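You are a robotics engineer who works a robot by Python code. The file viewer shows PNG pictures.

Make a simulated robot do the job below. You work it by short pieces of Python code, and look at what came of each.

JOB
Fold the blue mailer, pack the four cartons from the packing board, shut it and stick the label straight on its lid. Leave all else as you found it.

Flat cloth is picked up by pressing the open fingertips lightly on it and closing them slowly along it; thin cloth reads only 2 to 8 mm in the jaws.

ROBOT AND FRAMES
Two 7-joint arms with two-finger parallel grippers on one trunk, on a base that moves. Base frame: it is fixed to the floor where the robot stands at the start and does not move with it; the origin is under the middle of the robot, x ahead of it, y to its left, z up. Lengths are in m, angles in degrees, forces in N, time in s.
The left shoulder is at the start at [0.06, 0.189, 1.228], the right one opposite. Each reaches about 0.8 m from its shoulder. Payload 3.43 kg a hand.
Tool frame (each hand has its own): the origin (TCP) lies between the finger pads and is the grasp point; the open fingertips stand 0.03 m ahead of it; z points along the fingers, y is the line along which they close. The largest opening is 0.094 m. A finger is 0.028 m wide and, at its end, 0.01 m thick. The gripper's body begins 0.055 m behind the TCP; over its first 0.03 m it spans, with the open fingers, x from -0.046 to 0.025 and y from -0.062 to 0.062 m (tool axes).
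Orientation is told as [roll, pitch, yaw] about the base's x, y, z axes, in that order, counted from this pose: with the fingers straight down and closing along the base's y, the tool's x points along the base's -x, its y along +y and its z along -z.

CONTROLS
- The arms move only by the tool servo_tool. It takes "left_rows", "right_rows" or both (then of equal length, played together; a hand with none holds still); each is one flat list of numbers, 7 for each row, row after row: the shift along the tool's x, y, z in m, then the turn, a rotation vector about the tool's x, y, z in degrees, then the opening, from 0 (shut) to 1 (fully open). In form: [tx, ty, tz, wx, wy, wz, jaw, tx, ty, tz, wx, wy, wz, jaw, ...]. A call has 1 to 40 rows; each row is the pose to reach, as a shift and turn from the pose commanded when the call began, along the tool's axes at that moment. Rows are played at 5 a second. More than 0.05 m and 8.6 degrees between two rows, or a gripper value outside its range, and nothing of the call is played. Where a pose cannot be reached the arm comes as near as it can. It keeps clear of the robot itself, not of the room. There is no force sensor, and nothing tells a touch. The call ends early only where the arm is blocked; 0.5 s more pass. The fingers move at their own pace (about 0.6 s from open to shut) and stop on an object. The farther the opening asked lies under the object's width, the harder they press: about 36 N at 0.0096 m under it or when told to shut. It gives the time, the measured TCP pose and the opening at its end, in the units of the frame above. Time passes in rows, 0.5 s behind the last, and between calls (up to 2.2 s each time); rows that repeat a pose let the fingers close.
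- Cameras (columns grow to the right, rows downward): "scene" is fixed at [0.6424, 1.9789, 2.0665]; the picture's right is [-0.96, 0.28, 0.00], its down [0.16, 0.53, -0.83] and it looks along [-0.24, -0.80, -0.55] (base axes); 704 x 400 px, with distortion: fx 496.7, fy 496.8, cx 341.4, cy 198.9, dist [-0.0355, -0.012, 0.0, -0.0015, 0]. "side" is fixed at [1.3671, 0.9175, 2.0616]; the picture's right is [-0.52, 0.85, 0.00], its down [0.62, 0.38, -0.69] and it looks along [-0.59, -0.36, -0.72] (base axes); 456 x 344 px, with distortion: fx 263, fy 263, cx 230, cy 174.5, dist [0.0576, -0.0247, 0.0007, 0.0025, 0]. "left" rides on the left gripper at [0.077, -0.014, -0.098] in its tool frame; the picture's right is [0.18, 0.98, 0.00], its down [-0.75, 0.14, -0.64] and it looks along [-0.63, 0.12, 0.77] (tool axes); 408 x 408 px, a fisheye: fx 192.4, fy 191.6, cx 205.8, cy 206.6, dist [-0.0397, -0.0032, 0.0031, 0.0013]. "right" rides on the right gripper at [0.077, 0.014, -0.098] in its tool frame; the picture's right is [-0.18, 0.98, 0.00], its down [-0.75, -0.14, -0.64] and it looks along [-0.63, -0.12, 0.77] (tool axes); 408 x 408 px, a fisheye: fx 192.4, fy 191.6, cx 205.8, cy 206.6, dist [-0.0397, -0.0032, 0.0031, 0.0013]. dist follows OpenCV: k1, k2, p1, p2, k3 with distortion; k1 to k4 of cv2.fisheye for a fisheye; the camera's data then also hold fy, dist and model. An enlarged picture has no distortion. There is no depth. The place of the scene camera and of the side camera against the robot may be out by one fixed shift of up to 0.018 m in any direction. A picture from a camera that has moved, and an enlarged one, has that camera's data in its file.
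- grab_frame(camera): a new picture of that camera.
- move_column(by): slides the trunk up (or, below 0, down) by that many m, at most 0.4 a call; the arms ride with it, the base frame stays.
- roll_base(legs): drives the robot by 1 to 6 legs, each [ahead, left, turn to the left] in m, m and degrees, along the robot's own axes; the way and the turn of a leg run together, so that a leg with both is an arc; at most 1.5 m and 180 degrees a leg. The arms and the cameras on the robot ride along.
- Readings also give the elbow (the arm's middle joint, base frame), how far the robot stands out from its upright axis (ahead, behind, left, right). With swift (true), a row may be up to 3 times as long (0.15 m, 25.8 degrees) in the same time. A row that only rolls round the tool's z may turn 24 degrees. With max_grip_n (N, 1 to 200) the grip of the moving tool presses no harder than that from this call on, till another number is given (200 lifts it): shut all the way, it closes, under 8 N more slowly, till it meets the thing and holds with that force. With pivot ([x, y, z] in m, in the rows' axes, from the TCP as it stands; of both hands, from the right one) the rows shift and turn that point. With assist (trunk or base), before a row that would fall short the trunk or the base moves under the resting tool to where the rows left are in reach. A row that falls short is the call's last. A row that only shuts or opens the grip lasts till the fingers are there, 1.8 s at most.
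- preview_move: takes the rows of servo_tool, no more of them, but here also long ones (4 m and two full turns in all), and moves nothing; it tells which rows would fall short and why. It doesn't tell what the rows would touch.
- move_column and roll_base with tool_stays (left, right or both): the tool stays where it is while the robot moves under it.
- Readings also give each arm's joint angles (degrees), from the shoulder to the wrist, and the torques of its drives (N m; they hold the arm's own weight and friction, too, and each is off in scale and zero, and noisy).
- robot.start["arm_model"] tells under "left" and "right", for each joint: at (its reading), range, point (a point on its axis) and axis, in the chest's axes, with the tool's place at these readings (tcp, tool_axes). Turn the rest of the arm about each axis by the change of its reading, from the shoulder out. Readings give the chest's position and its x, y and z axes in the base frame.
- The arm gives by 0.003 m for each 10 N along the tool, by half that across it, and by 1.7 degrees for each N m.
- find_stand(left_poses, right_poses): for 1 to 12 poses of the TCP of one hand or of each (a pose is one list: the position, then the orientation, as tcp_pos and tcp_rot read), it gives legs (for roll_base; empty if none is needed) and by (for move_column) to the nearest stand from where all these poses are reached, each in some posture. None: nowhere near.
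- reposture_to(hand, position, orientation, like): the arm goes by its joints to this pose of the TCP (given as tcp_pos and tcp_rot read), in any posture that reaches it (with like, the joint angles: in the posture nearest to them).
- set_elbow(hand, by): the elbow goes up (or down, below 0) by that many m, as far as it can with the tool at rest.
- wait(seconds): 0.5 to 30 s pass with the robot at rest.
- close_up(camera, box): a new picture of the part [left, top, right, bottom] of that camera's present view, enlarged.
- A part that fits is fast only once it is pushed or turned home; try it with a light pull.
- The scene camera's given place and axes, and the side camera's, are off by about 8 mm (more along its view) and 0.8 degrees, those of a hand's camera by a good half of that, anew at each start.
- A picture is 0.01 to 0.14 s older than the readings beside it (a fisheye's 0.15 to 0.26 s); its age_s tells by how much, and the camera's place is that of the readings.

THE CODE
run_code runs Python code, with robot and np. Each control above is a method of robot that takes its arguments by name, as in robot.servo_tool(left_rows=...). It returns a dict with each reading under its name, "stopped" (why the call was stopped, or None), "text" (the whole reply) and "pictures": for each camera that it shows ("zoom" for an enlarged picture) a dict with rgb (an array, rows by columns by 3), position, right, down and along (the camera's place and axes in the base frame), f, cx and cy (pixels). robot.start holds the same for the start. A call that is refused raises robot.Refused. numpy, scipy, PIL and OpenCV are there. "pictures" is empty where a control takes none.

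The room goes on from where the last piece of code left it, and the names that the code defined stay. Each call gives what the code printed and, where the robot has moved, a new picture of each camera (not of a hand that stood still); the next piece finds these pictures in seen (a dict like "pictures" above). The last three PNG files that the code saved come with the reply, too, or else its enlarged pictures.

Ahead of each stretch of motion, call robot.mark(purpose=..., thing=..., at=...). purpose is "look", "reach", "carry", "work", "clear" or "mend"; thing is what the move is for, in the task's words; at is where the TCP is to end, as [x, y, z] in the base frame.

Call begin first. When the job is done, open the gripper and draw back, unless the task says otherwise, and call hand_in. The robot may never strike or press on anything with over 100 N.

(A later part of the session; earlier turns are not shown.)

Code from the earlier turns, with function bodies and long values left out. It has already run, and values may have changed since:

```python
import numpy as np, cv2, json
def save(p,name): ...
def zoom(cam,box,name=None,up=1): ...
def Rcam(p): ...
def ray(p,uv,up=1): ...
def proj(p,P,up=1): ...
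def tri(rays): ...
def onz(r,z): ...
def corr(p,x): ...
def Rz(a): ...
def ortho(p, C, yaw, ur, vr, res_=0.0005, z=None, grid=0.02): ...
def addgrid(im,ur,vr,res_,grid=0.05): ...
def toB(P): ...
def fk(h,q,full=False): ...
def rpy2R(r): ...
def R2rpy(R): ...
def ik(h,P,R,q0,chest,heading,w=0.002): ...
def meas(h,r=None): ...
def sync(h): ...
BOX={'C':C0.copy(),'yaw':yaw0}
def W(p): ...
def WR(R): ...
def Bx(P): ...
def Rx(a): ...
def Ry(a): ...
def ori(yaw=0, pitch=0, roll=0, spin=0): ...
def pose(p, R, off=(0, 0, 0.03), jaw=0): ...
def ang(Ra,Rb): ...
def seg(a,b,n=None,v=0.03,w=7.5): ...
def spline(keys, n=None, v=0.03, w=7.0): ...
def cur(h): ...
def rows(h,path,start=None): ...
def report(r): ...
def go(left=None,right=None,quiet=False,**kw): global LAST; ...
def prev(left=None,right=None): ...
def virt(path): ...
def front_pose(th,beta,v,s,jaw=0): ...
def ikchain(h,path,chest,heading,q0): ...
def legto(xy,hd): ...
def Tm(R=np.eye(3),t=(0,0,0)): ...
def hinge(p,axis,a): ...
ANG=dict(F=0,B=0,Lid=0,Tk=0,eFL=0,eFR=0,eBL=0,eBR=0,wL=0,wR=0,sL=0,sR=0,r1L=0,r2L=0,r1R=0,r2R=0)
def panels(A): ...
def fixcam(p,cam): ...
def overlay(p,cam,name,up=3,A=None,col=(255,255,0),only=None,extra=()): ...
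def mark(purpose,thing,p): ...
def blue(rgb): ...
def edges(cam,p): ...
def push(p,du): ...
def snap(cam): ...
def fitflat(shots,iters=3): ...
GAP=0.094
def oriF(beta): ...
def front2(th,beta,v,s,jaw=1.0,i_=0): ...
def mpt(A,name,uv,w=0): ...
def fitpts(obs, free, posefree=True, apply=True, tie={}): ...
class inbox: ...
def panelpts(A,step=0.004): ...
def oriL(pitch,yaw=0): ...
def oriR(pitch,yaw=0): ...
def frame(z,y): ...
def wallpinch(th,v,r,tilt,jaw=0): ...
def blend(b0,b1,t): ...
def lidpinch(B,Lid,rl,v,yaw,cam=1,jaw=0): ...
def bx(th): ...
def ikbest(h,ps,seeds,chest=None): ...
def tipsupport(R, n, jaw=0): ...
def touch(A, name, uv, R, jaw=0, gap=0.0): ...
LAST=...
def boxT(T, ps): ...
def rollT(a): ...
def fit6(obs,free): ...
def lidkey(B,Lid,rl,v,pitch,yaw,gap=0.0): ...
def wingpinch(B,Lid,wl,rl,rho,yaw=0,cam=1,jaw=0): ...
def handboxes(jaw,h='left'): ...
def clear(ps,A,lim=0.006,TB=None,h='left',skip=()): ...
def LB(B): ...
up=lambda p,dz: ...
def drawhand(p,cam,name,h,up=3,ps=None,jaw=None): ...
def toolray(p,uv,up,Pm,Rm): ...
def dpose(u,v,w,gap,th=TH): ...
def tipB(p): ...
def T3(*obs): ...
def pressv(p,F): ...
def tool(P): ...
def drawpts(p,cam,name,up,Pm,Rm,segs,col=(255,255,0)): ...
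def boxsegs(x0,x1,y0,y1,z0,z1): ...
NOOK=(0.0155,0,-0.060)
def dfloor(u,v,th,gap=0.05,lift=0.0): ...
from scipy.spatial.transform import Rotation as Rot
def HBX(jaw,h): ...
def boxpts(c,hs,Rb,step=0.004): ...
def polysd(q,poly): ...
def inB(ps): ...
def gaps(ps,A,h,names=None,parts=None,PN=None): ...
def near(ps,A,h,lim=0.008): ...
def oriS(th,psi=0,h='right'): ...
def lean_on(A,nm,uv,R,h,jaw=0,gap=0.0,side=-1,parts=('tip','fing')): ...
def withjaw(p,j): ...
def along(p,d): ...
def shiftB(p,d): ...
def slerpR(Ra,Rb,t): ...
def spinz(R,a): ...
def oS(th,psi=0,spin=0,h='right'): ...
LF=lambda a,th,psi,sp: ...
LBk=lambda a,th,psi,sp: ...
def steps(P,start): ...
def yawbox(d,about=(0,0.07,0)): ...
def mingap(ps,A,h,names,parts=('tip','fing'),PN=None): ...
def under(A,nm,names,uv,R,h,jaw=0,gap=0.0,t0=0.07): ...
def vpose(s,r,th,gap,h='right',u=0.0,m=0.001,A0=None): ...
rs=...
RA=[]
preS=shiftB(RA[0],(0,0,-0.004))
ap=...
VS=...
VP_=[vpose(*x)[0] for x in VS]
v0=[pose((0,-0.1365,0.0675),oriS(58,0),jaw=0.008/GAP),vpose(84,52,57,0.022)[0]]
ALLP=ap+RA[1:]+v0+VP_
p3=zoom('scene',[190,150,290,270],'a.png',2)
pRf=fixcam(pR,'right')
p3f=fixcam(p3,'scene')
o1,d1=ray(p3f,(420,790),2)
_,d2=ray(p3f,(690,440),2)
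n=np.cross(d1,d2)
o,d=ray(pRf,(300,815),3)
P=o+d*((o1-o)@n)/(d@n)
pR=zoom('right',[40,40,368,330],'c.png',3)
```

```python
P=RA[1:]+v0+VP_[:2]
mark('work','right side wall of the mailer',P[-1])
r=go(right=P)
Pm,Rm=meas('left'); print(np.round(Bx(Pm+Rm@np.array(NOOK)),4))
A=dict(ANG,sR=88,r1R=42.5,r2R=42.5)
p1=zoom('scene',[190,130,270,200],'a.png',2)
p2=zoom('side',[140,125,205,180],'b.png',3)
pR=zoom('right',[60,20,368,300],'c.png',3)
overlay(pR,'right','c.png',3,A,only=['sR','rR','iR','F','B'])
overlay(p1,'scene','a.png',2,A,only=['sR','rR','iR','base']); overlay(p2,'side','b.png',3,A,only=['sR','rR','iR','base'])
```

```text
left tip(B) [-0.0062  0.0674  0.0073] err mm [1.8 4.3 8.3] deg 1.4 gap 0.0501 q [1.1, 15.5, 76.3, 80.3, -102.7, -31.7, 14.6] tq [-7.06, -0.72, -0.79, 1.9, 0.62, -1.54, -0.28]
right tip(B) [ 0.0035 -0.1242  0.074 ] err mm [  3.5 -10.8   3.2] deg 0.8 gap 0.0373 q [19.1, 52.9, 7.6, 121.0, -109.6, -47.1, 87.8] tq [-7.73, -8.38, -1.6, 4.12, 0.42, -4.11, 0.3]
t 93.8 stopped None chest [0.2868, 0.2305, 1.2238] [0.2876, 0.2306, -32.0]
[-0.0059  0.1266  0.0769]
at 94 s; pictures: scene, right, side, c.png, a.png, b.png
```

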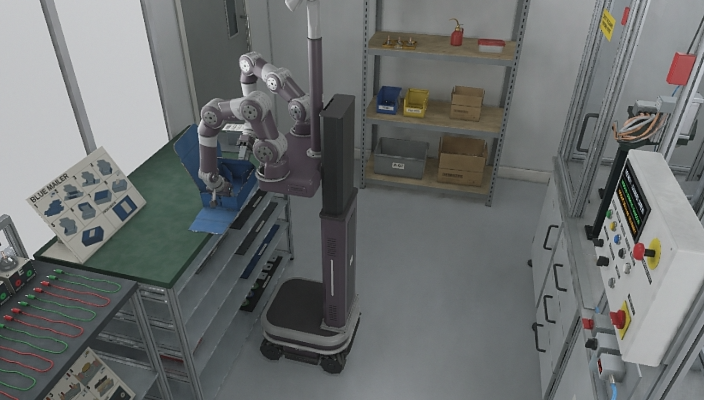

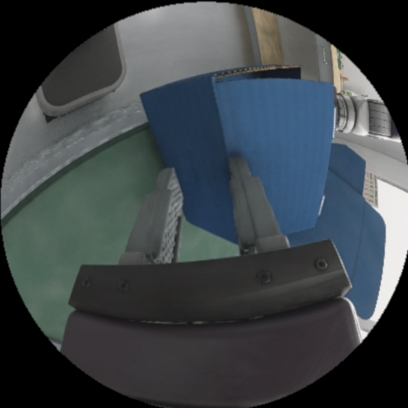

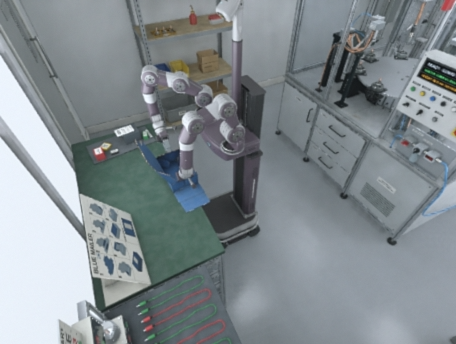

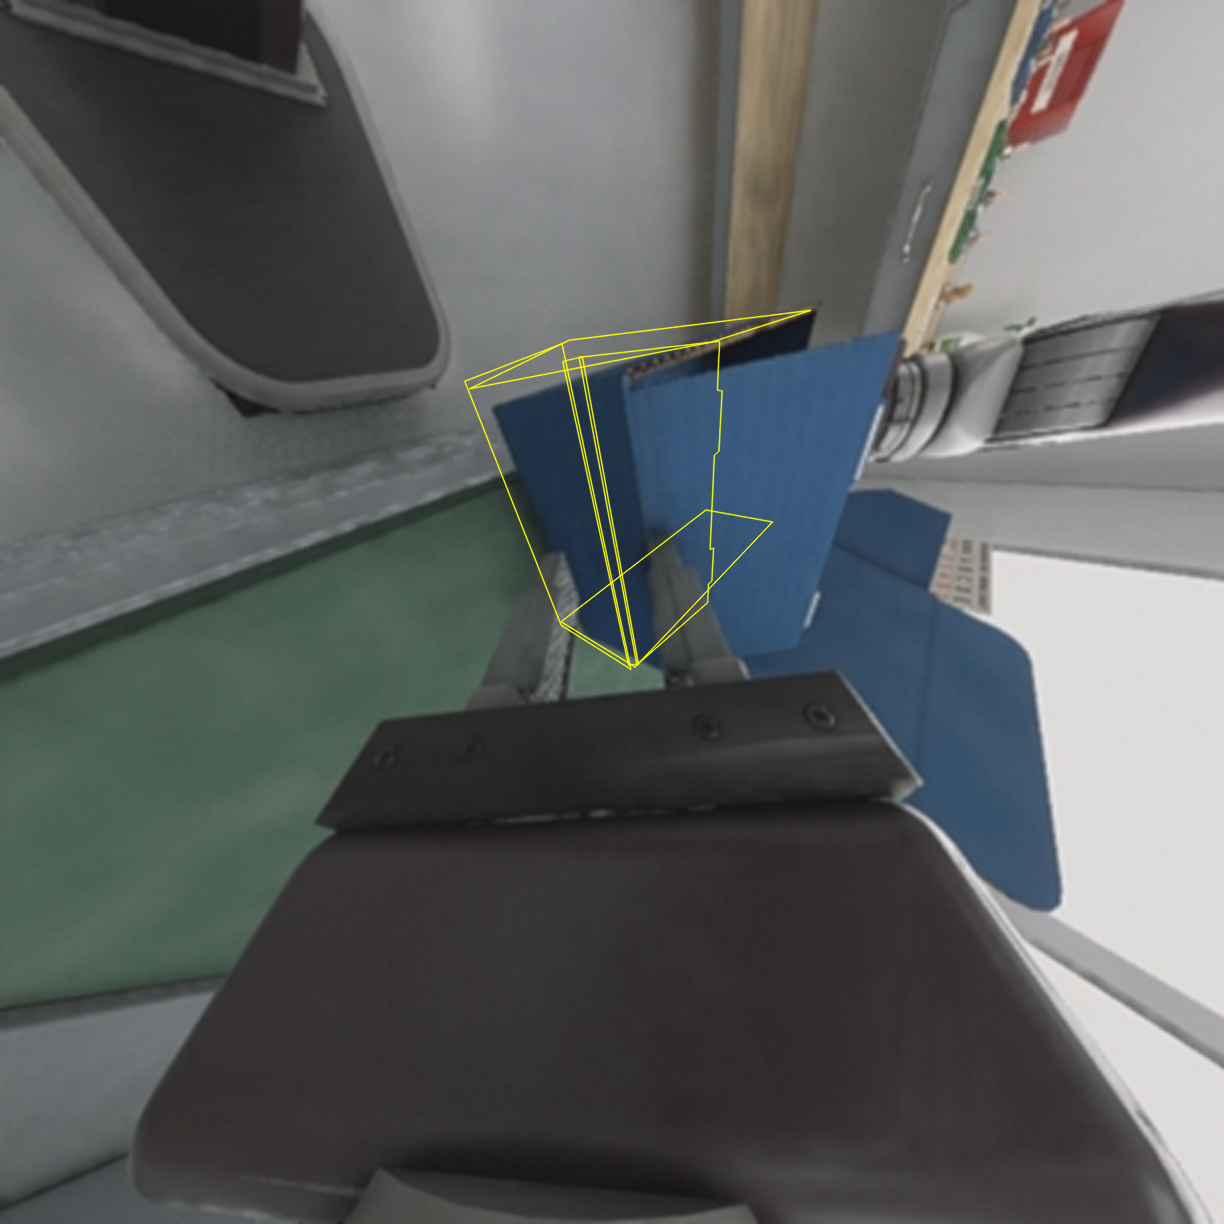

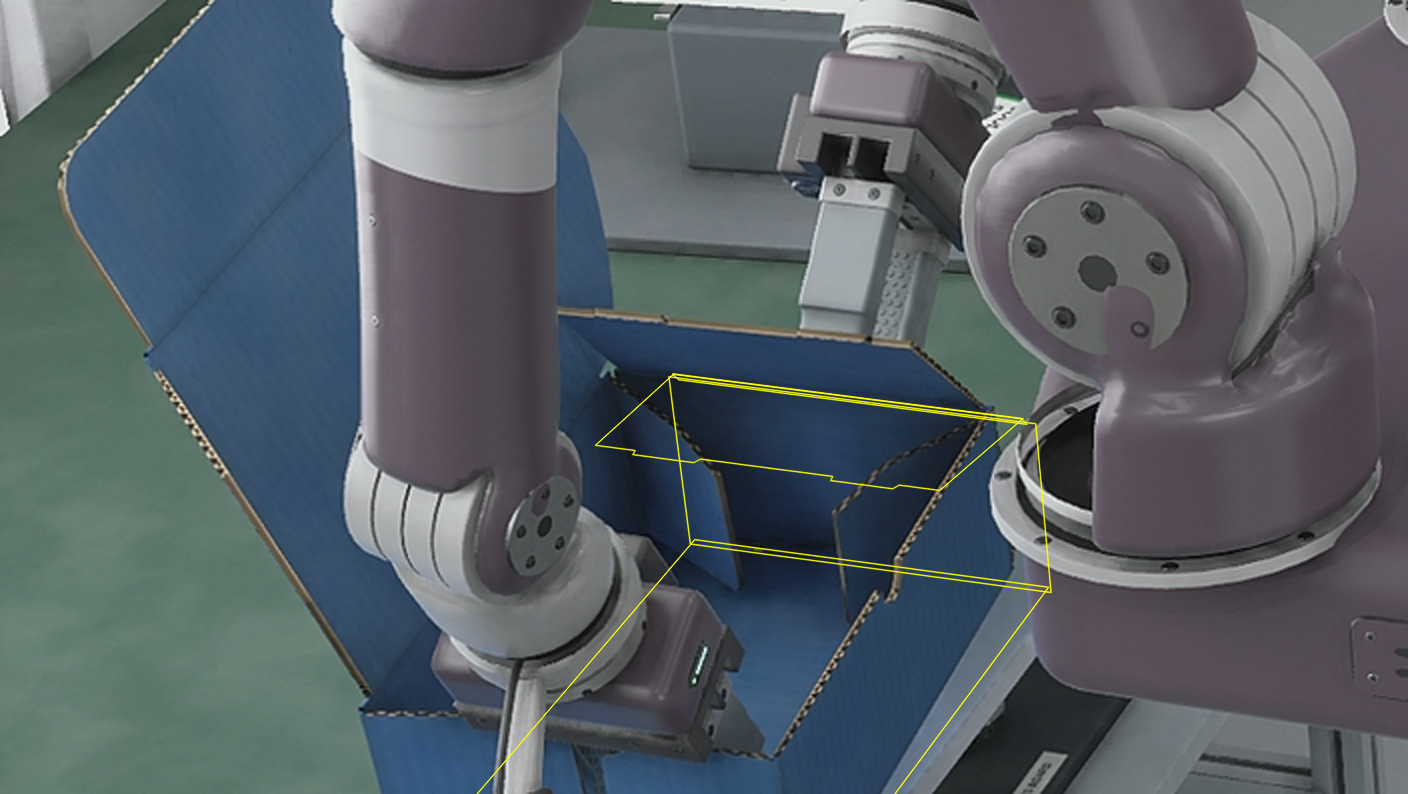

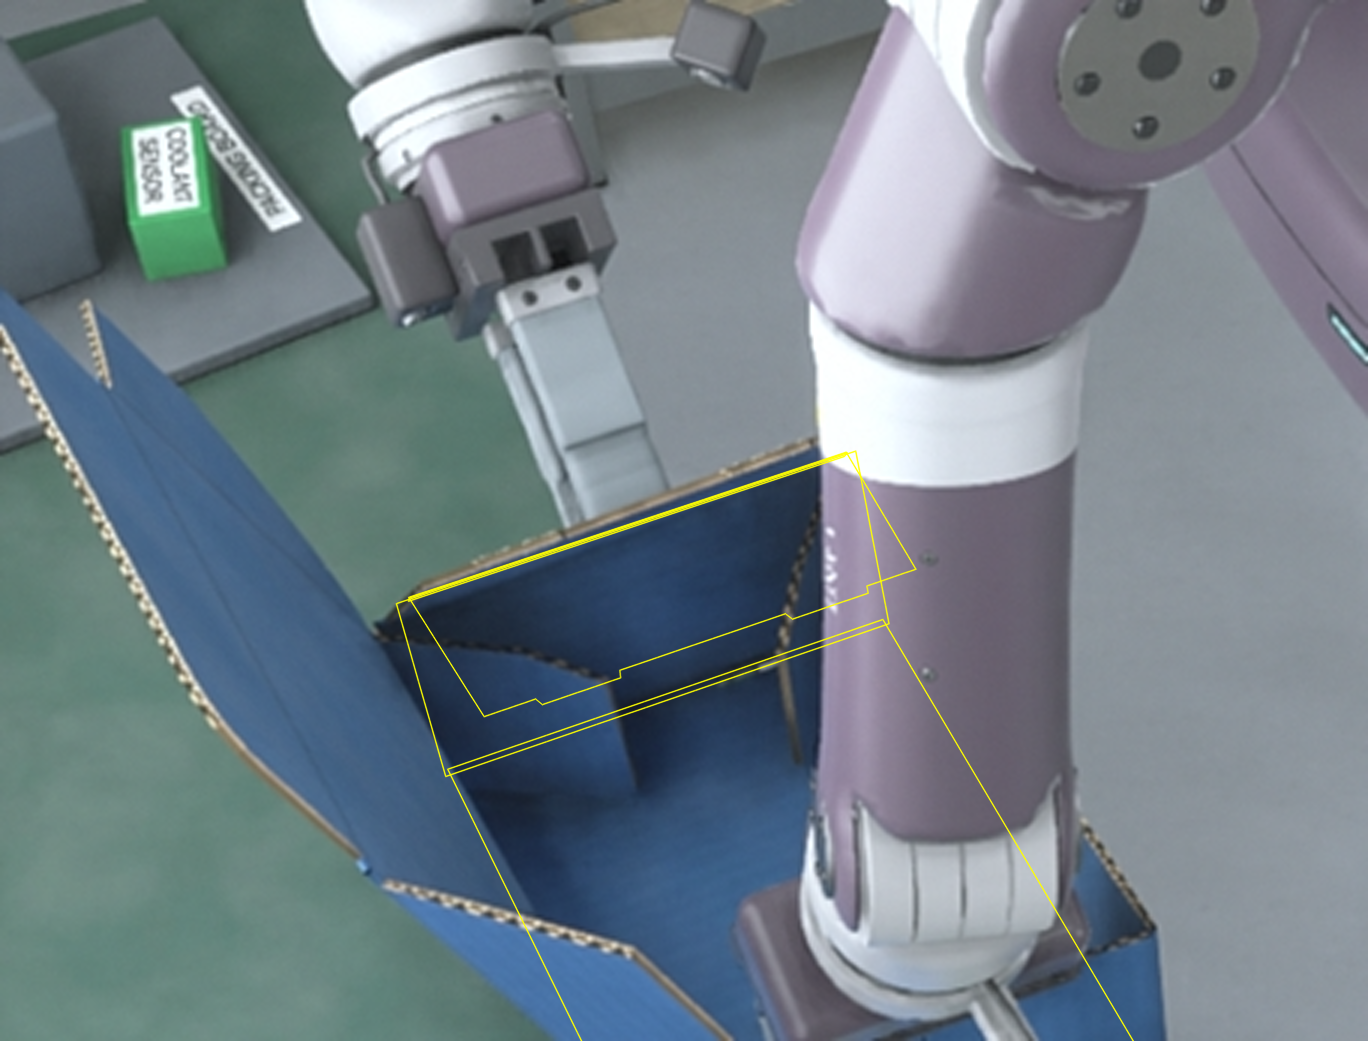

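```python
pR=zoom('right',[170,40,290,140],'c.png',3)
p1=zoom('scene',[215,150,265,190],'a.png',2)
p2=zoom('side',[150,140,190,172],'b.png',3)
print(LAST['text'][:1500])
```

```text
time: 93.8
left_tcp_pos: [0.6177, 0.13, 0.8969]
left_tcp_rot: [0.3, -30.6, -121.3]
left_finger_gap: 0.0501
left_joint angles: [1.1, 15.5, 76.3, 80.3, -102.7, -31.7, 14.6]
left_joint torques: [-7.06, -0.72, -0.79, 1.9, 0.62, -1.54, -0.28]
left_elbow: [0.611, 0.2598, 1.3392]
right_tcp_pos: [0.5094, -0.0721, 0.958]
right_tcp_rot: [47.7, -0.4, -30.0]
right_finger_gap: 0.0373
right_joint angles: [19.1, 52.9, 7.6, 121.0, -109.6, -47.1, 87.8]
right_joint torques: [-7.73, -8.38, -1.6, 4.12, 0.42, -4.11, 0.3]
right_elbow: [0.4166, -0.1803, 1.3706]
right joints allow a turn about the tool's z of: [80.0, -270.0]
trunk travel left (down, up): [-0.8, 0.19]
robot x, y, heading: [0.2876, 0.2306, -32.0]
stands out: [0.416, 0.265, 0.258, 0.347]
chest position: [0.2868, 0.2305, 1.2238]
chest axes: [[0.8483, -0.5295, 0.0004], [0.5295, 0.8483, 0.0025], [-0.0016, -0.0019, 1.0]]
at 94 s; pictures: c.png, a.png, b.png
```

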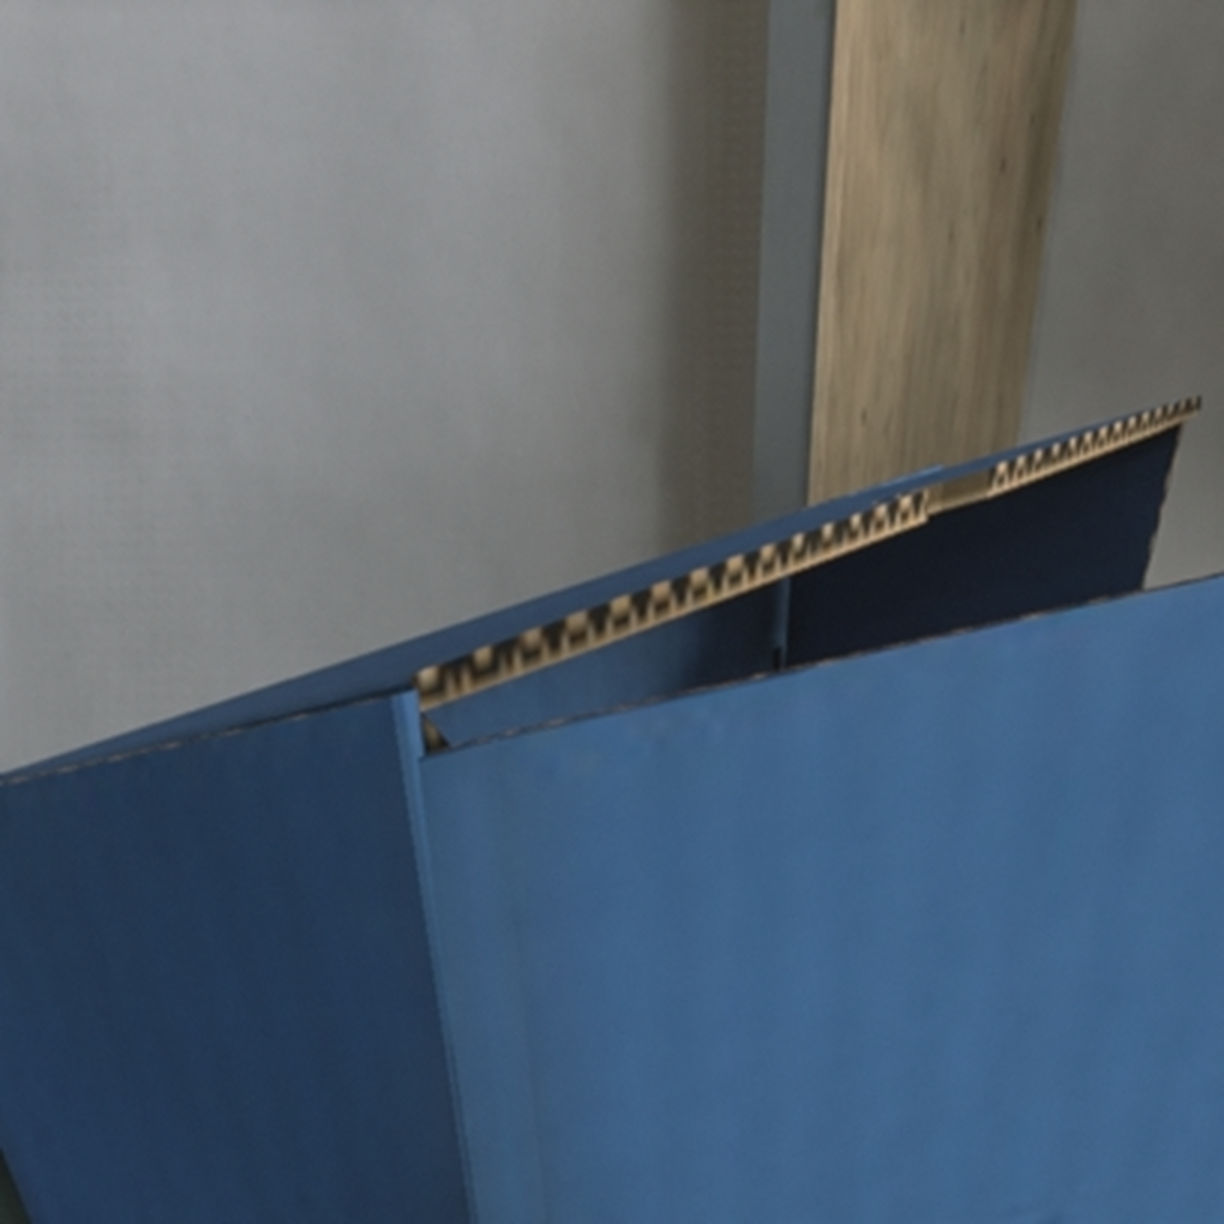

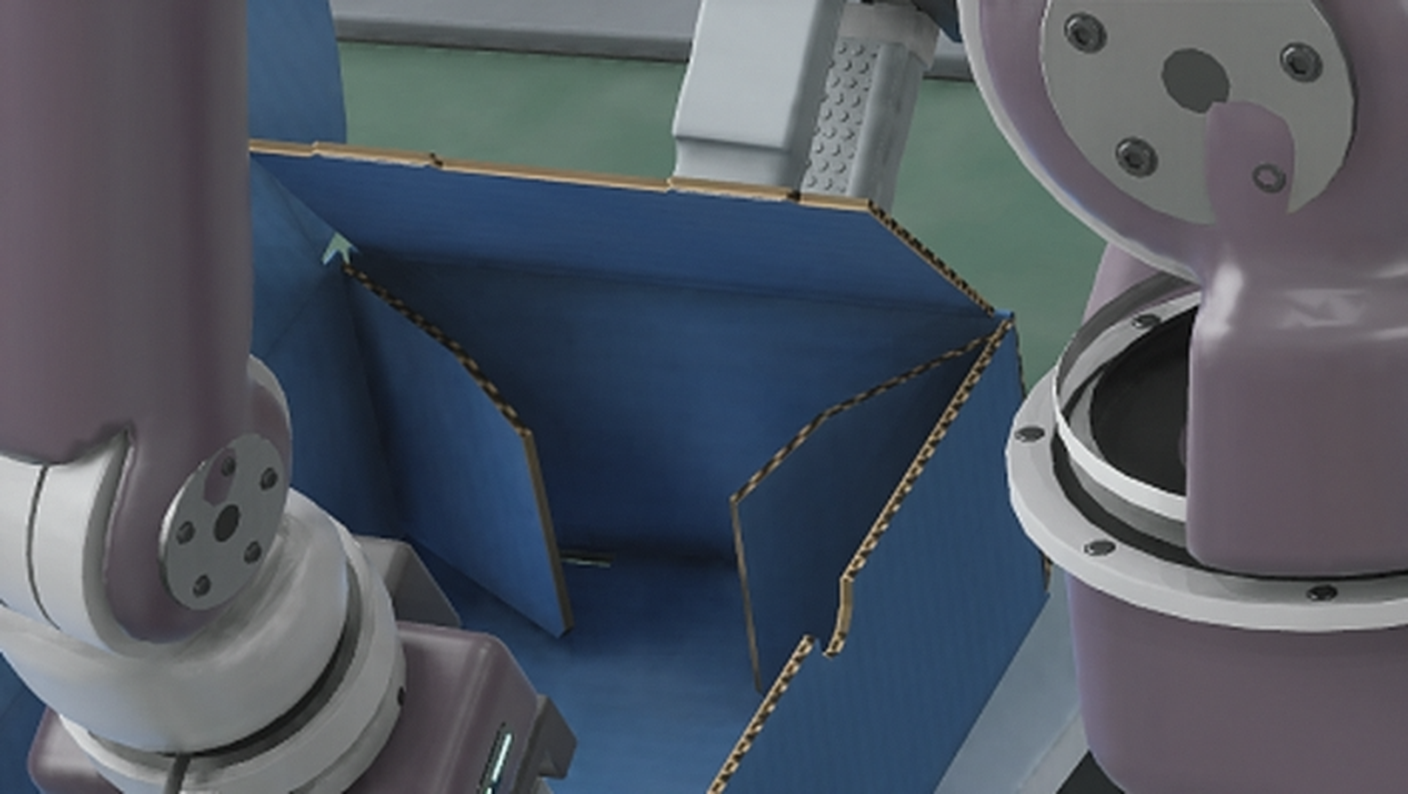

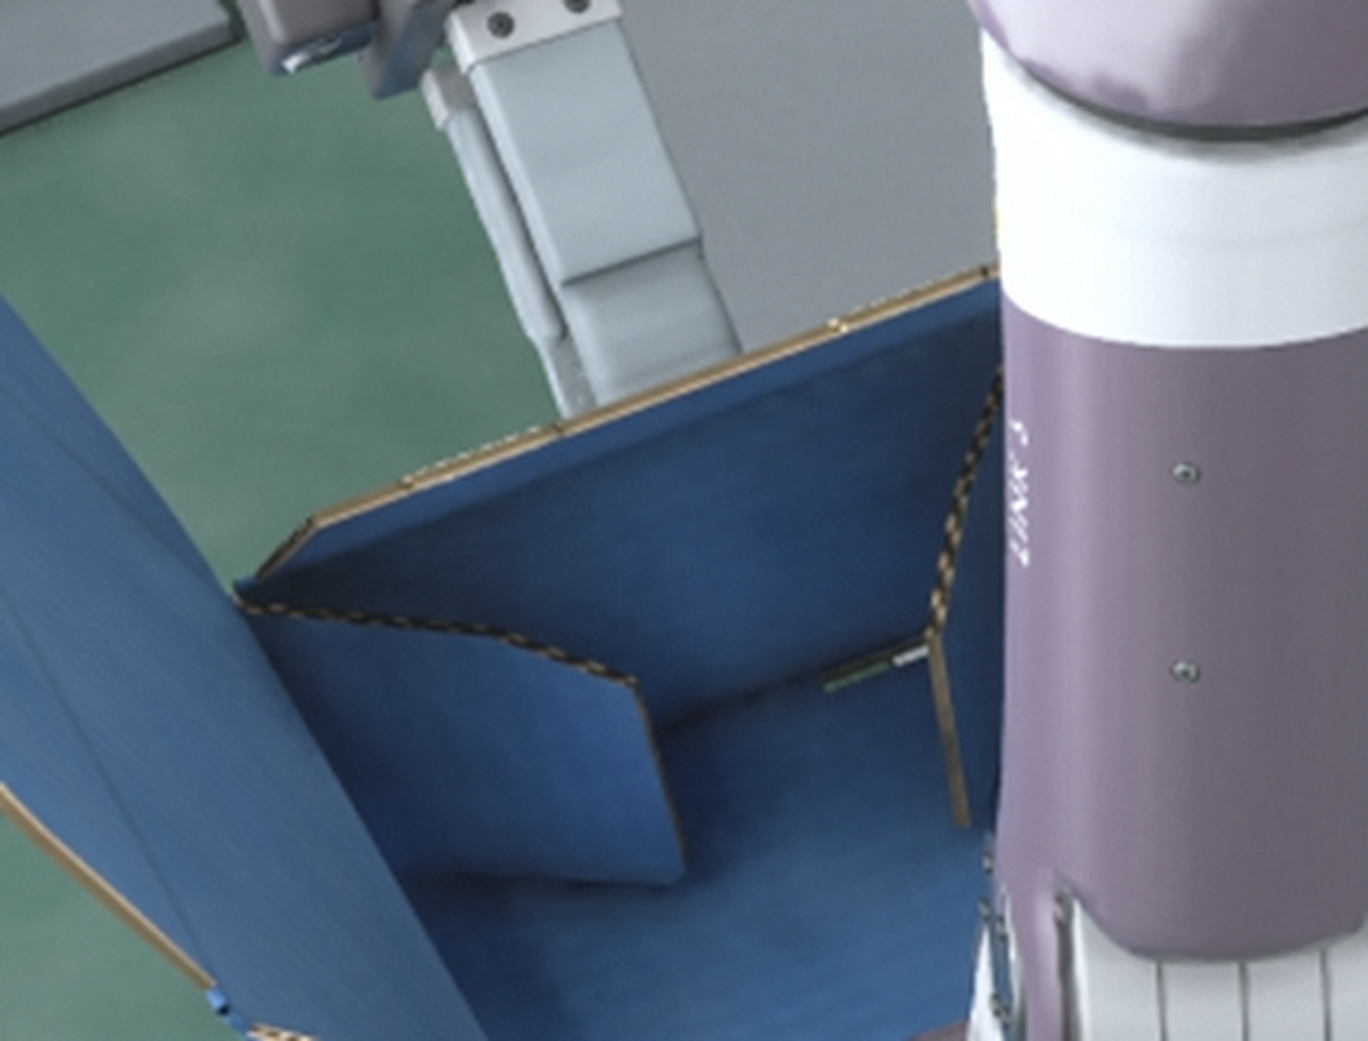

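```python
pRz=pR; p1z=p1; p2z=p2
pR=zoom('right',[120,50,350,260],'c.png',3)
p1=zoom('scene',[160,130,280,235],'a.png',2)
p2=zoom('side',[115,120,215,215],'b.png',3)
```

```text
at 94 s; pictures: c.png, a.png, b.png
```

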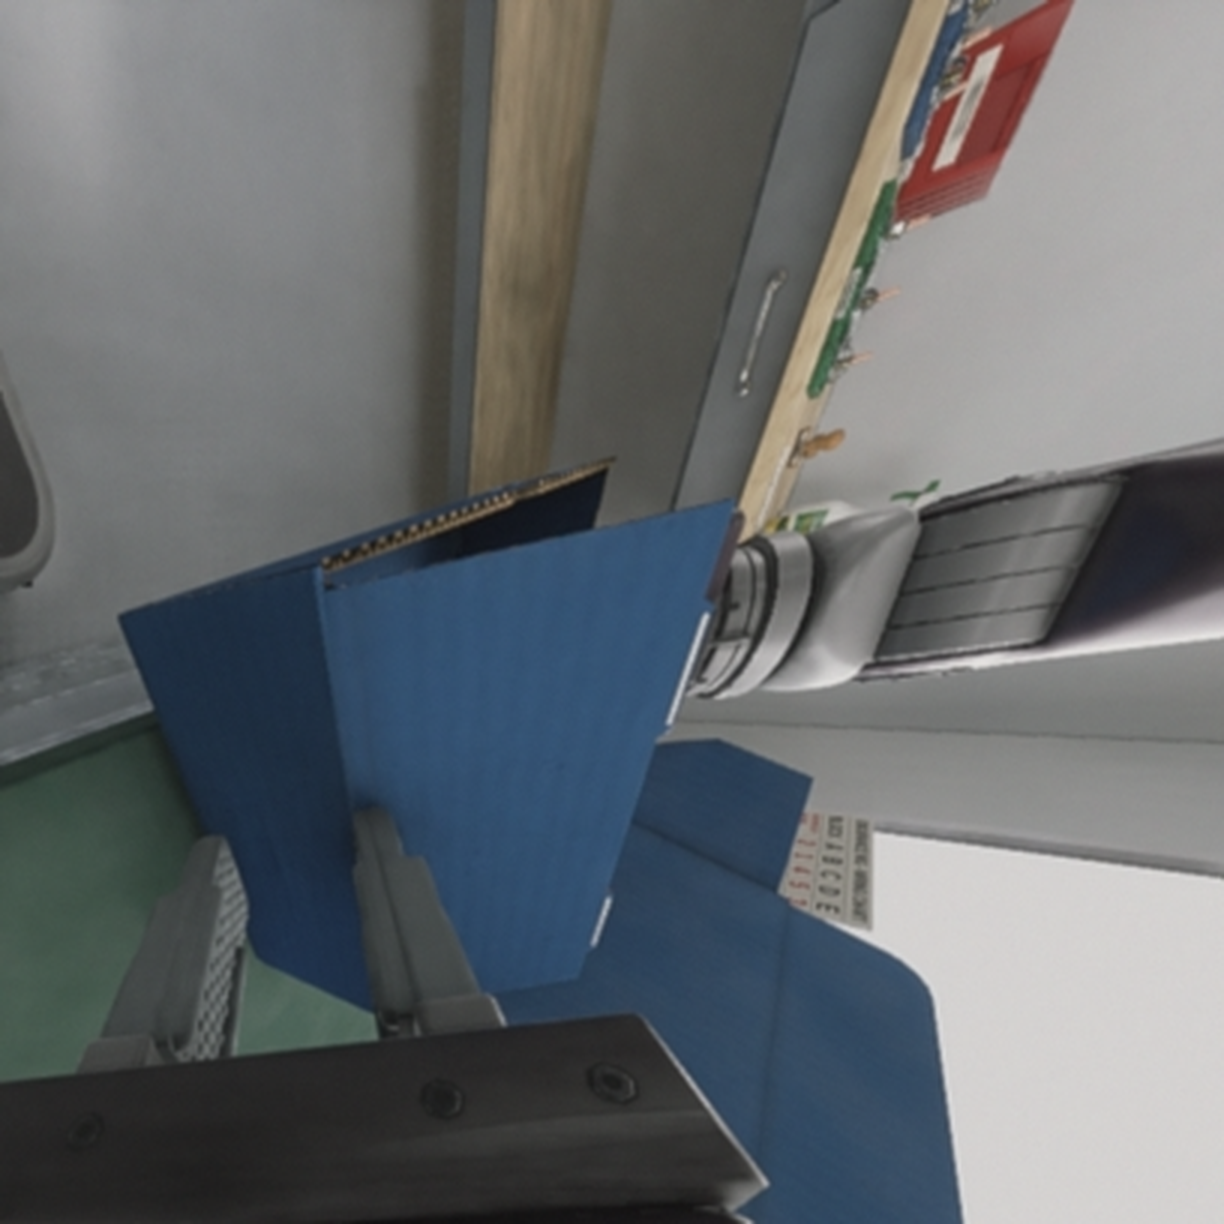

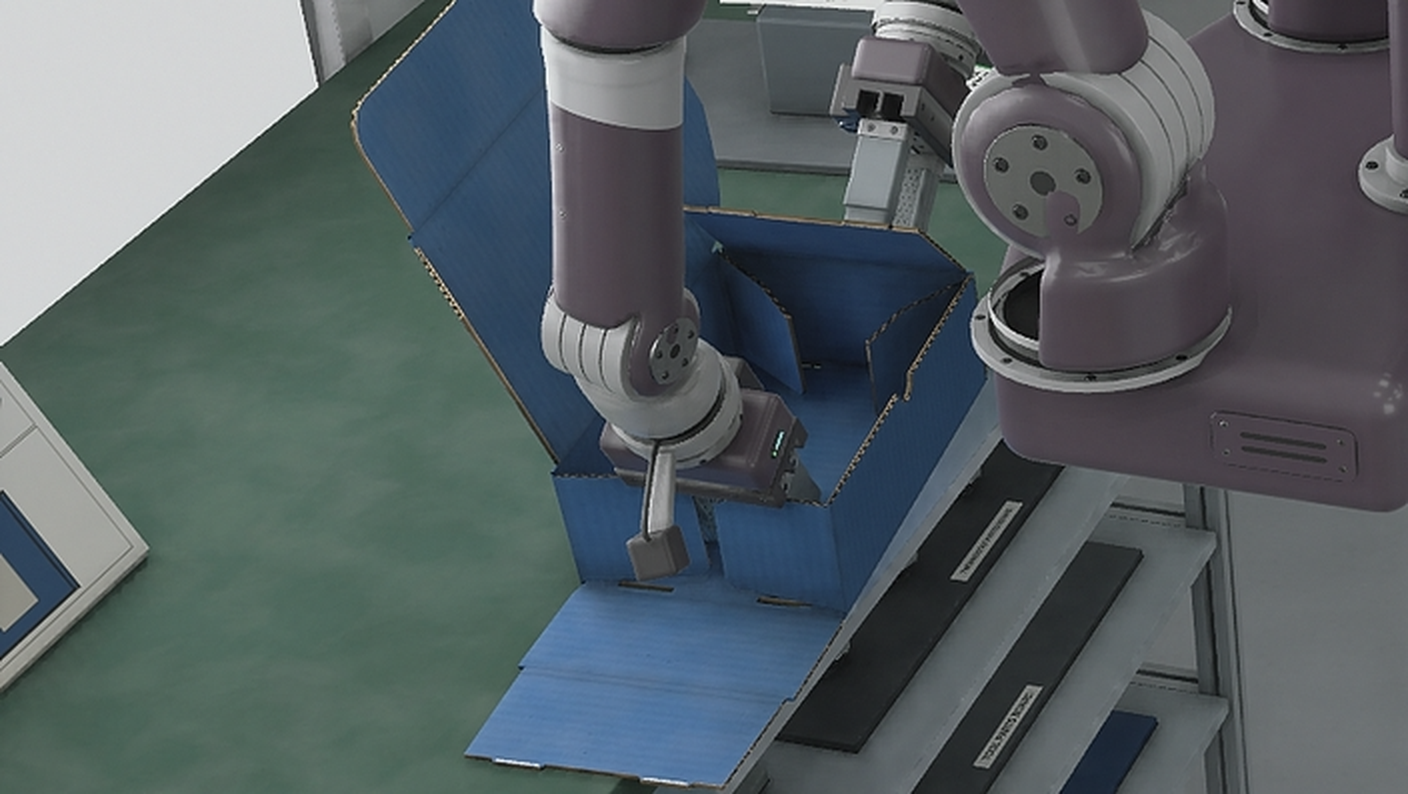

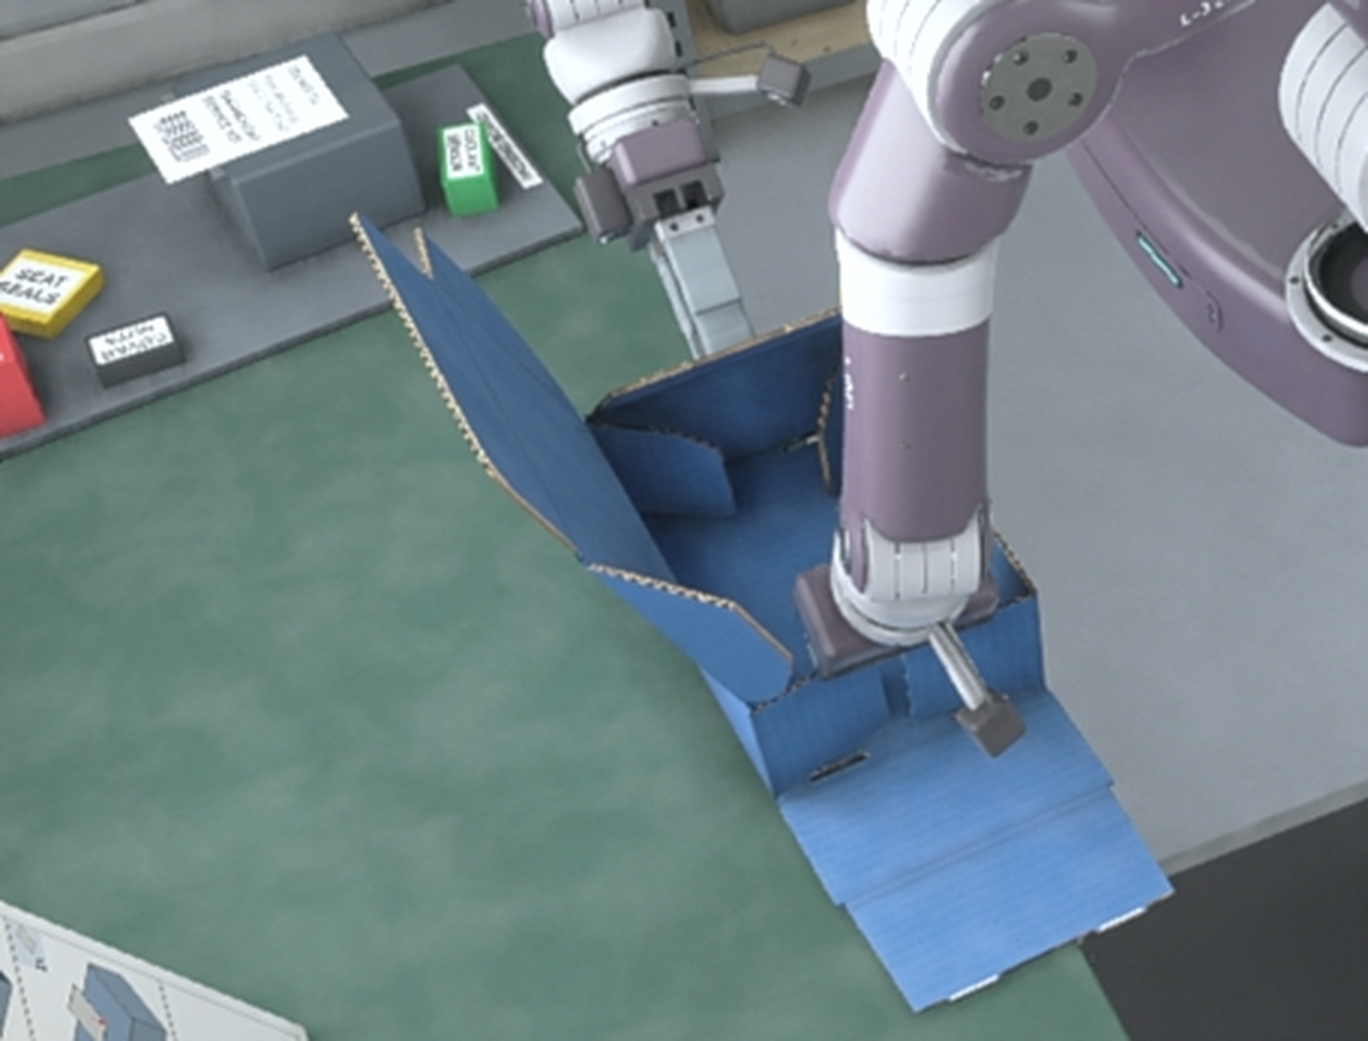

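```python
from scipy.optimize import least_squares
def fitall(obs,free,A0,tilt=True,tie={},verbose=True,pose0=None):
    O=[(fixcam(p,cam),up,L) for p,cam,up,L in obs]
    def build(x):
        A=dict(A0)
        for i,k in enumerate(free): A[k]=x[6+i]
        for k,v in tie.items(): A[k]=A[v]
        Rw=Rot.from_euler('z',BOX['yaw']+x[2],degrees=True).as_matrix()@Rot.from_euler('xy',x[4:6] if tilt else (0,0),degrees=True).as_matrix()
        C=BOX['C']+WR(np.eye(3))@np.array([x[0],x[1],x[3] if tilt else 0])
        return A,Rw,C
    def res(x):
        A,Rw,C=build(x); PN=panels(A); out=[]
        for p,up,L in O:
            for nm,uv,px in L:
                T=PN[nm][1]; q=np.array([uv[0],uv[1],uv[2] if len(uv)>2 else -0.0015]); P=C+Rw@(T[:3,:3]@q+T[:3,3])
                o,d=ray(p,px,up); d=d/np.linalg.norm(d); e=np.cross(d,[0,0,1.]); e/=np.linalg.norm(e); f=np.cross(d,e)
                out+=[(P-o)@e*1000,(P-o)@f*1000]
        return np.r_[out,x[3]*10,x[4]*0.01,x[5]*0.01]
    s=least_squares(res,np.r_[np.zeros(6),[A0[k] for k in free]],x_scale=np.r_[0.001,0.001,1,0.001,1,1,np.ones(len(free))],loss='soft_l1')
    A,Rw,C=build(s.x)
    if verbose:
        print('du,dv mm',np.round(s.x[:2]*1000,1),'yaw',round(s.x[2],2),'dw',round(s.x[3]*1000,1),'tilt about u,v',np.round(s.x[4:6],2),{k:round(float(A[k]),1) for k in free})
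        print(np.round(res(s.x)[:-3].reshape(-1,2),1).tolist())
    return A,Rw,C,s.x
obs=[(p1,'scene',2,[('base',(0.0785,0.1225,0),(582,584)),('base',(-0.0785,0.1225,0),(845,614)),('F',(-0.1575,0.12),(831,503)),('F',(-0.1575,-0.12),(971,279)),('B',(0.157,0.12),(553,473)),('iR',(-0.073,-0.283),(920,231)),('Lid',(0.310,0.112),(410,236))]),
 (p1z,'scene',2,[('eBR',(0.0785+0.062,-0.12-0.0747),(528,432)),('eFR',(-0.0785-0.062,-0.12-0.0747),(735,498)),('iR',(-0.073,-0.283),(870,204)),('sR',(-0.080,-0.2005),(1011,315))]),
 (p2,'side',3,[('base',(0.0785,0.1225,0),(778,800)),('base',(-0.0785,0.1225,0),(1046,689)),('F',(-0.1575,0.12),(1034,592)),('B',(0.157,0.12),(752,708)),('Lid',(0.310,0.112),(582,558)),('Lid',(0.310,-0.112),(428,277))]),
 (p2z,'side',3,[('eBR',(0.0785+0.062,-0.12-0.0747),(636,682)),('eFR',(-0.0785-0.062,-0.12-0.0747),(932,637)),('iR',(0.073,-0.283),(313,521)),('sR',(0.080,-0.2005),(237,583))]),
 (pR,'right',3,[('sR',(-0.080,-0.1225,-0.003),(119,616)),('sR',(-0.080,-0.2005,-0.003),(314,569)),('iR',(-0.076,-0.207,-0.003),(326,594)),('iR',(-0.073,-0.283,-0.003),(733,498)),('iR',(0.073,-0.283,-0.003),(578,976)),('sR',(0.080,-0.1225,-0.003),(255,957)),('F',(-0.1575,0.12),(614,460)),('F',(-0.1575,-0.12),(325,565))])]
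A1,Rw,Cw,x=fitall(obs,['F','B','Lid','sR','r1R','r2R','eFR','eBR'],dict(ANG,sR=90,r1R=20,r2R=20,eFR=130,eBR=125))
for nm,ob in (('iR front tip',[(fixcam(p1z,'scene'),(870,204),2),(fixcam(pR,'right'),(733,498),3)]),('sR top front',[(fixcam(p1z,'scene'),(1013,315),2),(fixcam(pR,'right'),(314,569),3)]),('iR root front',[(fixcam(p1z,'scene'),(993,314),2),(fixcam(pR,'right'),(326,594),3)]),('F top right',[(fixcam(p1z,'scene'),(1008,322),2),(fixcam(pR,'right'),(325,565),3)])):
    P,e=T3(*ob); print(nm,np.round(Rw.T@(P-Cw),4),np.round(e,4))
Pr,Rr=meas('right')
for s in (1,-1): print('tip pad corner',np.round(Rw.T@(Pr+Rr@np.array([0,s*0.0187,0.03])-Cw),4),'back',np.round(Rw.T@(Pr+Rr@np.array([0,s*0.0277,0.03])-Cw),4))
```

```text
du,dv mm [ 5.3 10.6] yaw 3.07 dw 7.4 tilt about u,v [-2.46 -0.27] {'F': 89.1, 'B': 88.1, 'Lid': -21.0, 'sR': 91.0, 'r1R': 24.0, 'r2R': 17.1, 'eFR': 142.0, 'eBR': 127.1}
[[-1.1, 0.8], [-1.5, 1.3], [-1.4, -0.8], [1.2, -3.4], [0.8, -0.5], [0.1, -0.6], [0.6, 1.0], [-0.1, 0.5], [0.1, -0.4], [0.4, -0.1], [0.4, 0.9], [0.3, 0.9], [-0.3, -0.9], [0.8, -0.5], [-0.3, 0.6], [0.1, 0.3], [-0.9, -1.3], [-0.2, -0.6], [0.5, -1.7], [0.5, -1.3], [-0.6, 0.4], [-0.1, -0.6], [0.3, 0.8], [-0.7, -4.7], [0.2, 2.4], [-0.8, 2.3], [-1.7, -0.8], [1.2, 0.4], [0.7, 0.9]]
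iR front tip [-0.0735 -0.0637  0.1414] [0.0008 0.0008]
sR top front [-0.08   -0.1217  0.077 ] [0.0002 0.0002]
iR root front [-0.0755 -0.1201  0.0779] [0.0001 0.0001]
F top right [-0.0801 -0.1181  0.0774] [0.0002 0.0002]
tip pad corner [-0.0083 -0.1253  0.0752] back [-0.008  -0.1196  0.0821]
tip pad corner [-0.0093 -0.1493  0.0465] back [-0.0095 -0.155   0.0396]
at 94 s; pictures: none, as the robot has not moved
```

```python
BOX['C']=BOX['C']+WR(np.eye(3))@np.array([x[0],x[1]-0.002,0]); BOX['yaw']=BOX['yaw']+x[2]
ANG.update(F=88,B=87.5,Lid=-20,eFR=86,eBR=86,eFL=96,eBL=96)
def state(s,r,h='right',A0=None):
    S='R' if h=='right' else 'L'; A=dict(A0 or ANG); A['s'+S]=s; A['r1'+S]=r/2; A['r2'+S]=r/2; return A
def onpanel(A,nm,uvw):
    T=panels(A)[nm][1]; return T[:3,:3]@np.array(uvw)+T[:3,3]
def upose(s,r,d,th,gap,h='right',u=0.0,corner=0.0):
    S='R' if h=='right' else 'L'; sg=-1 if h=='right' else 1
    A=state(s,r,h); P=onpanel(A,'i'+S,(u,sg*(0.207+d),-0.003))
    return pose(P,oriS(th,0,h),off=(0,-sg*(gap/2+corner),0.03),jaw=gap/GAP),A
def both(s,r,d,e,h='right',u=0.0,m=0.0):
    S='R' if h=='right' else 'L'; sg=-1 if h=='right' else 1
    A=state(s,r,h); P=onpanel(A,'i'+S,(u,sg*(0.207+d),-0.003)); Q=onpanel(A,'s'+S,(u,sg*(0.2005-e),-0.003-m))
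    c=P-Q; gap=np.linalg.norm(c); th=np.degrees(np.arctan2(c[2],-sg*c[1]))
    return pose((P+Q)/2,oriS(th,0,h),jaw=gap/GAP),A,th,gap
Pr,Rr=meas('right')
print('upper pad corner now',np.round(Bx(Pr+Rr@np.array([0,0.0187,0.03])),4),'cmd',np.round(Bx(cur('right')[0]+cur('right')[1]@np.array([0,0.02,0.03])),4))
rows=[]
for a in ((85,42,0.010,51,0.040,'right',-0.006,0.004),(80,46,0.022,57,0.048,'right',-0.004,0.002),(77,55,0.034,62,0.058,'right',-0.002,0)):
    ps,A=upose(*a); rows.append(ps); print(a,np.round(Bx(ps[0]+ps[1]@np.array([0,a[4]/2,0.03])),4),{k:float(v) for k,v in near(ps,A,'right',0.02).items() if k[0] in 'sri'})
for a in ((78,62,0.040,0.027),(83,70,0.041,0.028),(86,82,0.042,0.031),(87,96,0.044,0.036),(87.5,110,0.046,0.041),(88,124,0.049,0.046)):
    ps,A,th,gap=both(*a); print(a,round(th,1),round(gap,4),np.round(Bx(ps[0]+ps[1]@np.array([0,gap/2,0.03])),4),{k:float(v) for k,v in near(ps,A,'right',0.008).items() if k[0] in 'sri'})
    if a[0]<85: rows.append(ps)
print(steps(rows,cur('right')),prev(right=rows))
```

```text
upper pad corner now [-0.0086 -0.12    0.0878] cmd [-0.0111 -0.1082  0.0855]
(85, 42, 0.01, 51, 0.04, 'right', -0.006, 0.004) [-0.006  -0.1252  0.0882] {'sR/tip': 12.2, 'rR/tip': 6.2, 'iR/tip': -0.2}
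(80, 46, 0.022, 57, 0.048, 'right', -0.004, 0.002) [-0.004  -0.124   0.0987] {'sR/tip': 15.3, 'rR/tip': 19.6, 'iR/tip': -0.1}
(77, 55, 0.034, 62, 0.058, 'right', -0.002, 0) [-0.002  -0.1168  0.1071] {'sR/tip': 6.6, 'rR/tip': 18.0, 'iR/tip': 0.0}
(78, 62, 0.04, 0.027) 65.2 0.0658 [ 0.     -0.1069  0.1078] {'sR/tip': 0.0, 'iR/tip': 0.0}
(83, 70, 0.041, 0.028) 55.4 0.0652 [-0.     -0.0931  0.1016] {'sR/tip': 0.0, 'iR/tip': 0.0}
(86, 82, 0.042, 0.031) 46.5 0.064 [ 0.     -0.0833  0.0917] {'sR/tip': 0.0, 'iR/tip': 0.0}
(87, 96, 0.044, 0.036) 39.5 0.0625 [ 0.     -0.078   0.0802] {'sR/tip': 0.0, 'iR/tip': -0.0}
(87.5, 110, 0.046, 0.041) 33.5 0.059 [ 0.     -0.0764  0.068 ] {'sR/tip': 0.0, 'iR/tip': -0.0}
(88, 124, 0.049, 0.046) 27.2 0.0538 [ 0.     -0.0772  0.055 ] {'sR/tip': 0.0, 'iR/tip': 0.0}
Traceback (most recent call last):
  File "code90", line 24, in <module>
    print(steps(rows,cur('right')),prev(right=rows))
                                   ~~~~^^^^^^^^^^^^
  File "code10", line 60, in prev
    return robot.preview_move(**{h+'_rows':rows(h,p[::-1][::k][::-1]) for h,p in pa.items()})['text']
                                           ~~~~^^^^^^^^^^^^^^^^^^^^^^
TypeError: 'list' object is not callable
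at 94 s; pictures: none, as the robot has not moved
```

```python
RELIEF=rows
def rows(h,path):
    P0,R0=cur(h)[:2]; o=[]
    for P_,R_,j in path:
        o+=list(R0.T@(P_-P0))+list(np.degrees(Rot.from_matrix(R0.T@R_).as_rotvec()))+[min(1.0,max(0.0,j))]
    return [float(v) for v in o]
import types,dis
def gnames(co):
    s={i.argval for i in dis.get_instructions(co) if i.opname=='LOAD_GLOBAL'}
    for c in co.co_consts:
        if isinstance(c,types.CodeType): s|=gnames(c)
    return s
for n_ in ['go','prev','cur','meas','sync','mark','panels','overlay','fixcam','pose','spline','seg','zoom','snap','W','WR','Bx','ray','proj','tri','onz','handboxes','ik','ikchain','ikbest','fk','legto','fitpts','oriL','oriR','ori','frame','hinge','Tm']:
    f=globals()[n_]; print(n_,{g:type(globals()[g]).__name__ for g in gnames(f.__code__) if g in globals() and g!='np'})
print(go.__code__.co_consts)
print(steps(RELIEF,cur('right')),np.round(np.reshape(rows('right',RELIEF),(-1,7)),4),prev(right=RELIEF))
```

```text
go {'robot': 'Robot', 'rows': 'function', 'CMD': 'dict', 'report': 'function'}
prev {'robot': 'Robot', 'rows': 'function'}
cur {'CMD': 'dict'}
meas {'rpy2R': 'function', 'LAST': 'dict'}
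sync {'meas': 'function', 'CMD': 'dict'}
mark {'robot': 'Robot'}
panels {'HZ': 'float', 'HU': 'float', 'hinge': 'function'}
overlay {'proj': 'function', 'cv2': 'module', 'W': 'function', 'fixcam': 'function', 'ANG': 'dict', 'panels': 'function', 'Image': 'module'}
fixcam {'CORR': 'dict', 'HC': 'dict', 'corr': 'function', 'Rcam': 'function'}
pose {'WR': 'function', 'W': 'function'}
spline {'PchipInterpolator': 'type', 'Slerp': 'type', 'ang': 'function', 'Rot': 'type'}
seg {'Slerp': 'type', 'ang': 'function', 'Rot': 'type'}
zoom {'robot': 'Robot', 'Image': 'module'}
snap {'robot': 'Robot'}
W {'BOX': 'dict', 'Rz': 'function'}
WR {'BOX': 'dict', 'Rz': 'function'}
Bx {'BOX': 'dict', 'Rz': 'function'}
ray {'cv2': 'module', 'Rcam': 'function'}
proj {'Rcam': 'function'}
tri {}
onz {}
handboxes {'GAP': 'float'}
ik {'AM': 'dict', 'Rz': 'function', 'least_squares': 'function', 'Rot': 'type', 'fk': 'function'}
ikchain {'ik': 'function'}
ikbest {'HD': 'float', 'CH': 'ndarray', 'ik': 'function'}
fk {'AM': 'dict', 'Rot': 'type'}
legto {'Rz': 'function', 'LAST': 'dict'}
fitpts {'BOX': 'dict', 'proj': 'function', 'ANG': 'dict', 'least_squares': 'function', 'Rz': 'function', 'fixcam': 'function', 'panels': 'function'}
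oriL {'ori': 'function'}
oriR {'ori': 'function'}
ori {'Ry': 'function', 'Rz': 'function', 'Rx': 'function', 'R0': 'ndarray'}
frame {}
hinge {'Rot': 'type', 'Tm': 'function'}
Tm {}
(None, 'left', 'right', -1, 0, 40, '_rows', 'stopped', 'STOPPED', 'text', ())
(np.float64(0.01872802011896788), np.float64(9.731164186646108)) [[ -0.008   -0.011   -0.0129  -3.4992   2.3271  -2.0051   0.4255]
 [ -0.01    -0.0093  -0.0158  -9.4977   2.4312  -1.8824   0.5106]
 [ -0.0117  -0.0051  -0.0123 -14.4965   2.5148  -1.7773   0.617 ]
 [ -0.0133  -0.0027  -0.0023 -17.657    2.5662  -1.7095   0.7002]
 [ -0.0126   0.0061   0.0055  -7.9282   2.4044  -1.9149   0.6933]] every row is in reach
at 94 s; pictures: scene, side
```

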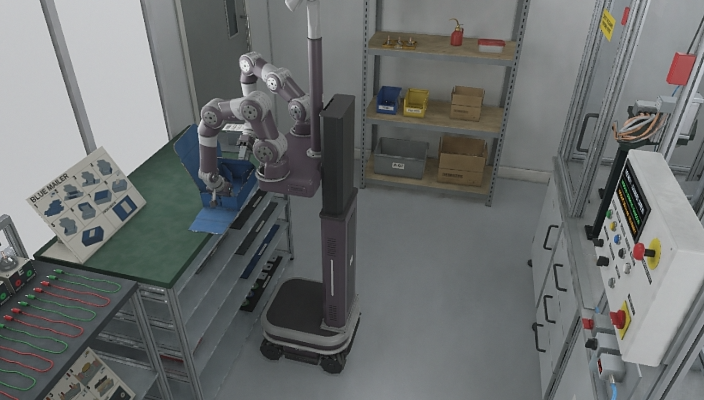

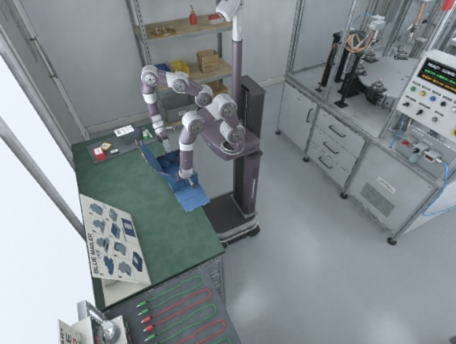

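```python
P=RELIEF[:2]+[upose(77,54,0.033,60.5,0.058,'right',-0.002,0)[0],both(80,65,0.040,0.027)[0]]
print(steps(P,cur('right')))
mark('mend','right inner wall of the mailer',P[-1])
r=go(right=P)
Pm,Rm=meas('left'); print(np.round(Bx(Pm+Rm@np.array(NOOK)),4))
A=state(80,65)
p1=zoom('scene',[160,130,280,235],'a.png',2)
p2=zoom('side',[115,120,215,215],'b.png',3)
pR=zoom('right',[100,30,350,280],'c.png',3)
overlay(pR,'right','c.png',3,A,only=['sR','rR','iR','F'])
overlay(p1,'scene','a.png',2,A,only=['sR','rR','iR','base','F','sL','iL']); overlay(p2,'side','b.png',3,A,only=['sR','rR','iR','base','F','sL','iL'])
```

```text
(np.float64(0.01872802011896788), np.float64(6.000000000000001))
left tip(B) [-0.0089  0.0563  0.0067] err mm [1.5 1.2 7.7] deg 1.5 gap 0.05 q [-0.1, 15.4, 77.0, 79.9, -101.3, -31.2, 14.5] tq [-0.73, -1.57, -2.66, 0.3, 0.07, 0.23, -0.22]
right tip(B) [ 0.0011 -0.1181  0.0776] err mm [ 1.  -0.9  0.5] deg 0.3 gap 0.065 q [21.1, 62.1, 6.3, 111.7, -115.3, -61.3, 89.6] tq [-0.61, -13.3, -5.97, 0.3, 0.08, -1.19, 0.11]
t 95.5 stopped None chest [0.2881, 0.2319, 1.2235] [0.2876, 0.2308, -32.0]
[-0.0056  0.1153  0.0763]
at 96 s; pictures: scene, right, side, c.png, a.png, b.png
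```

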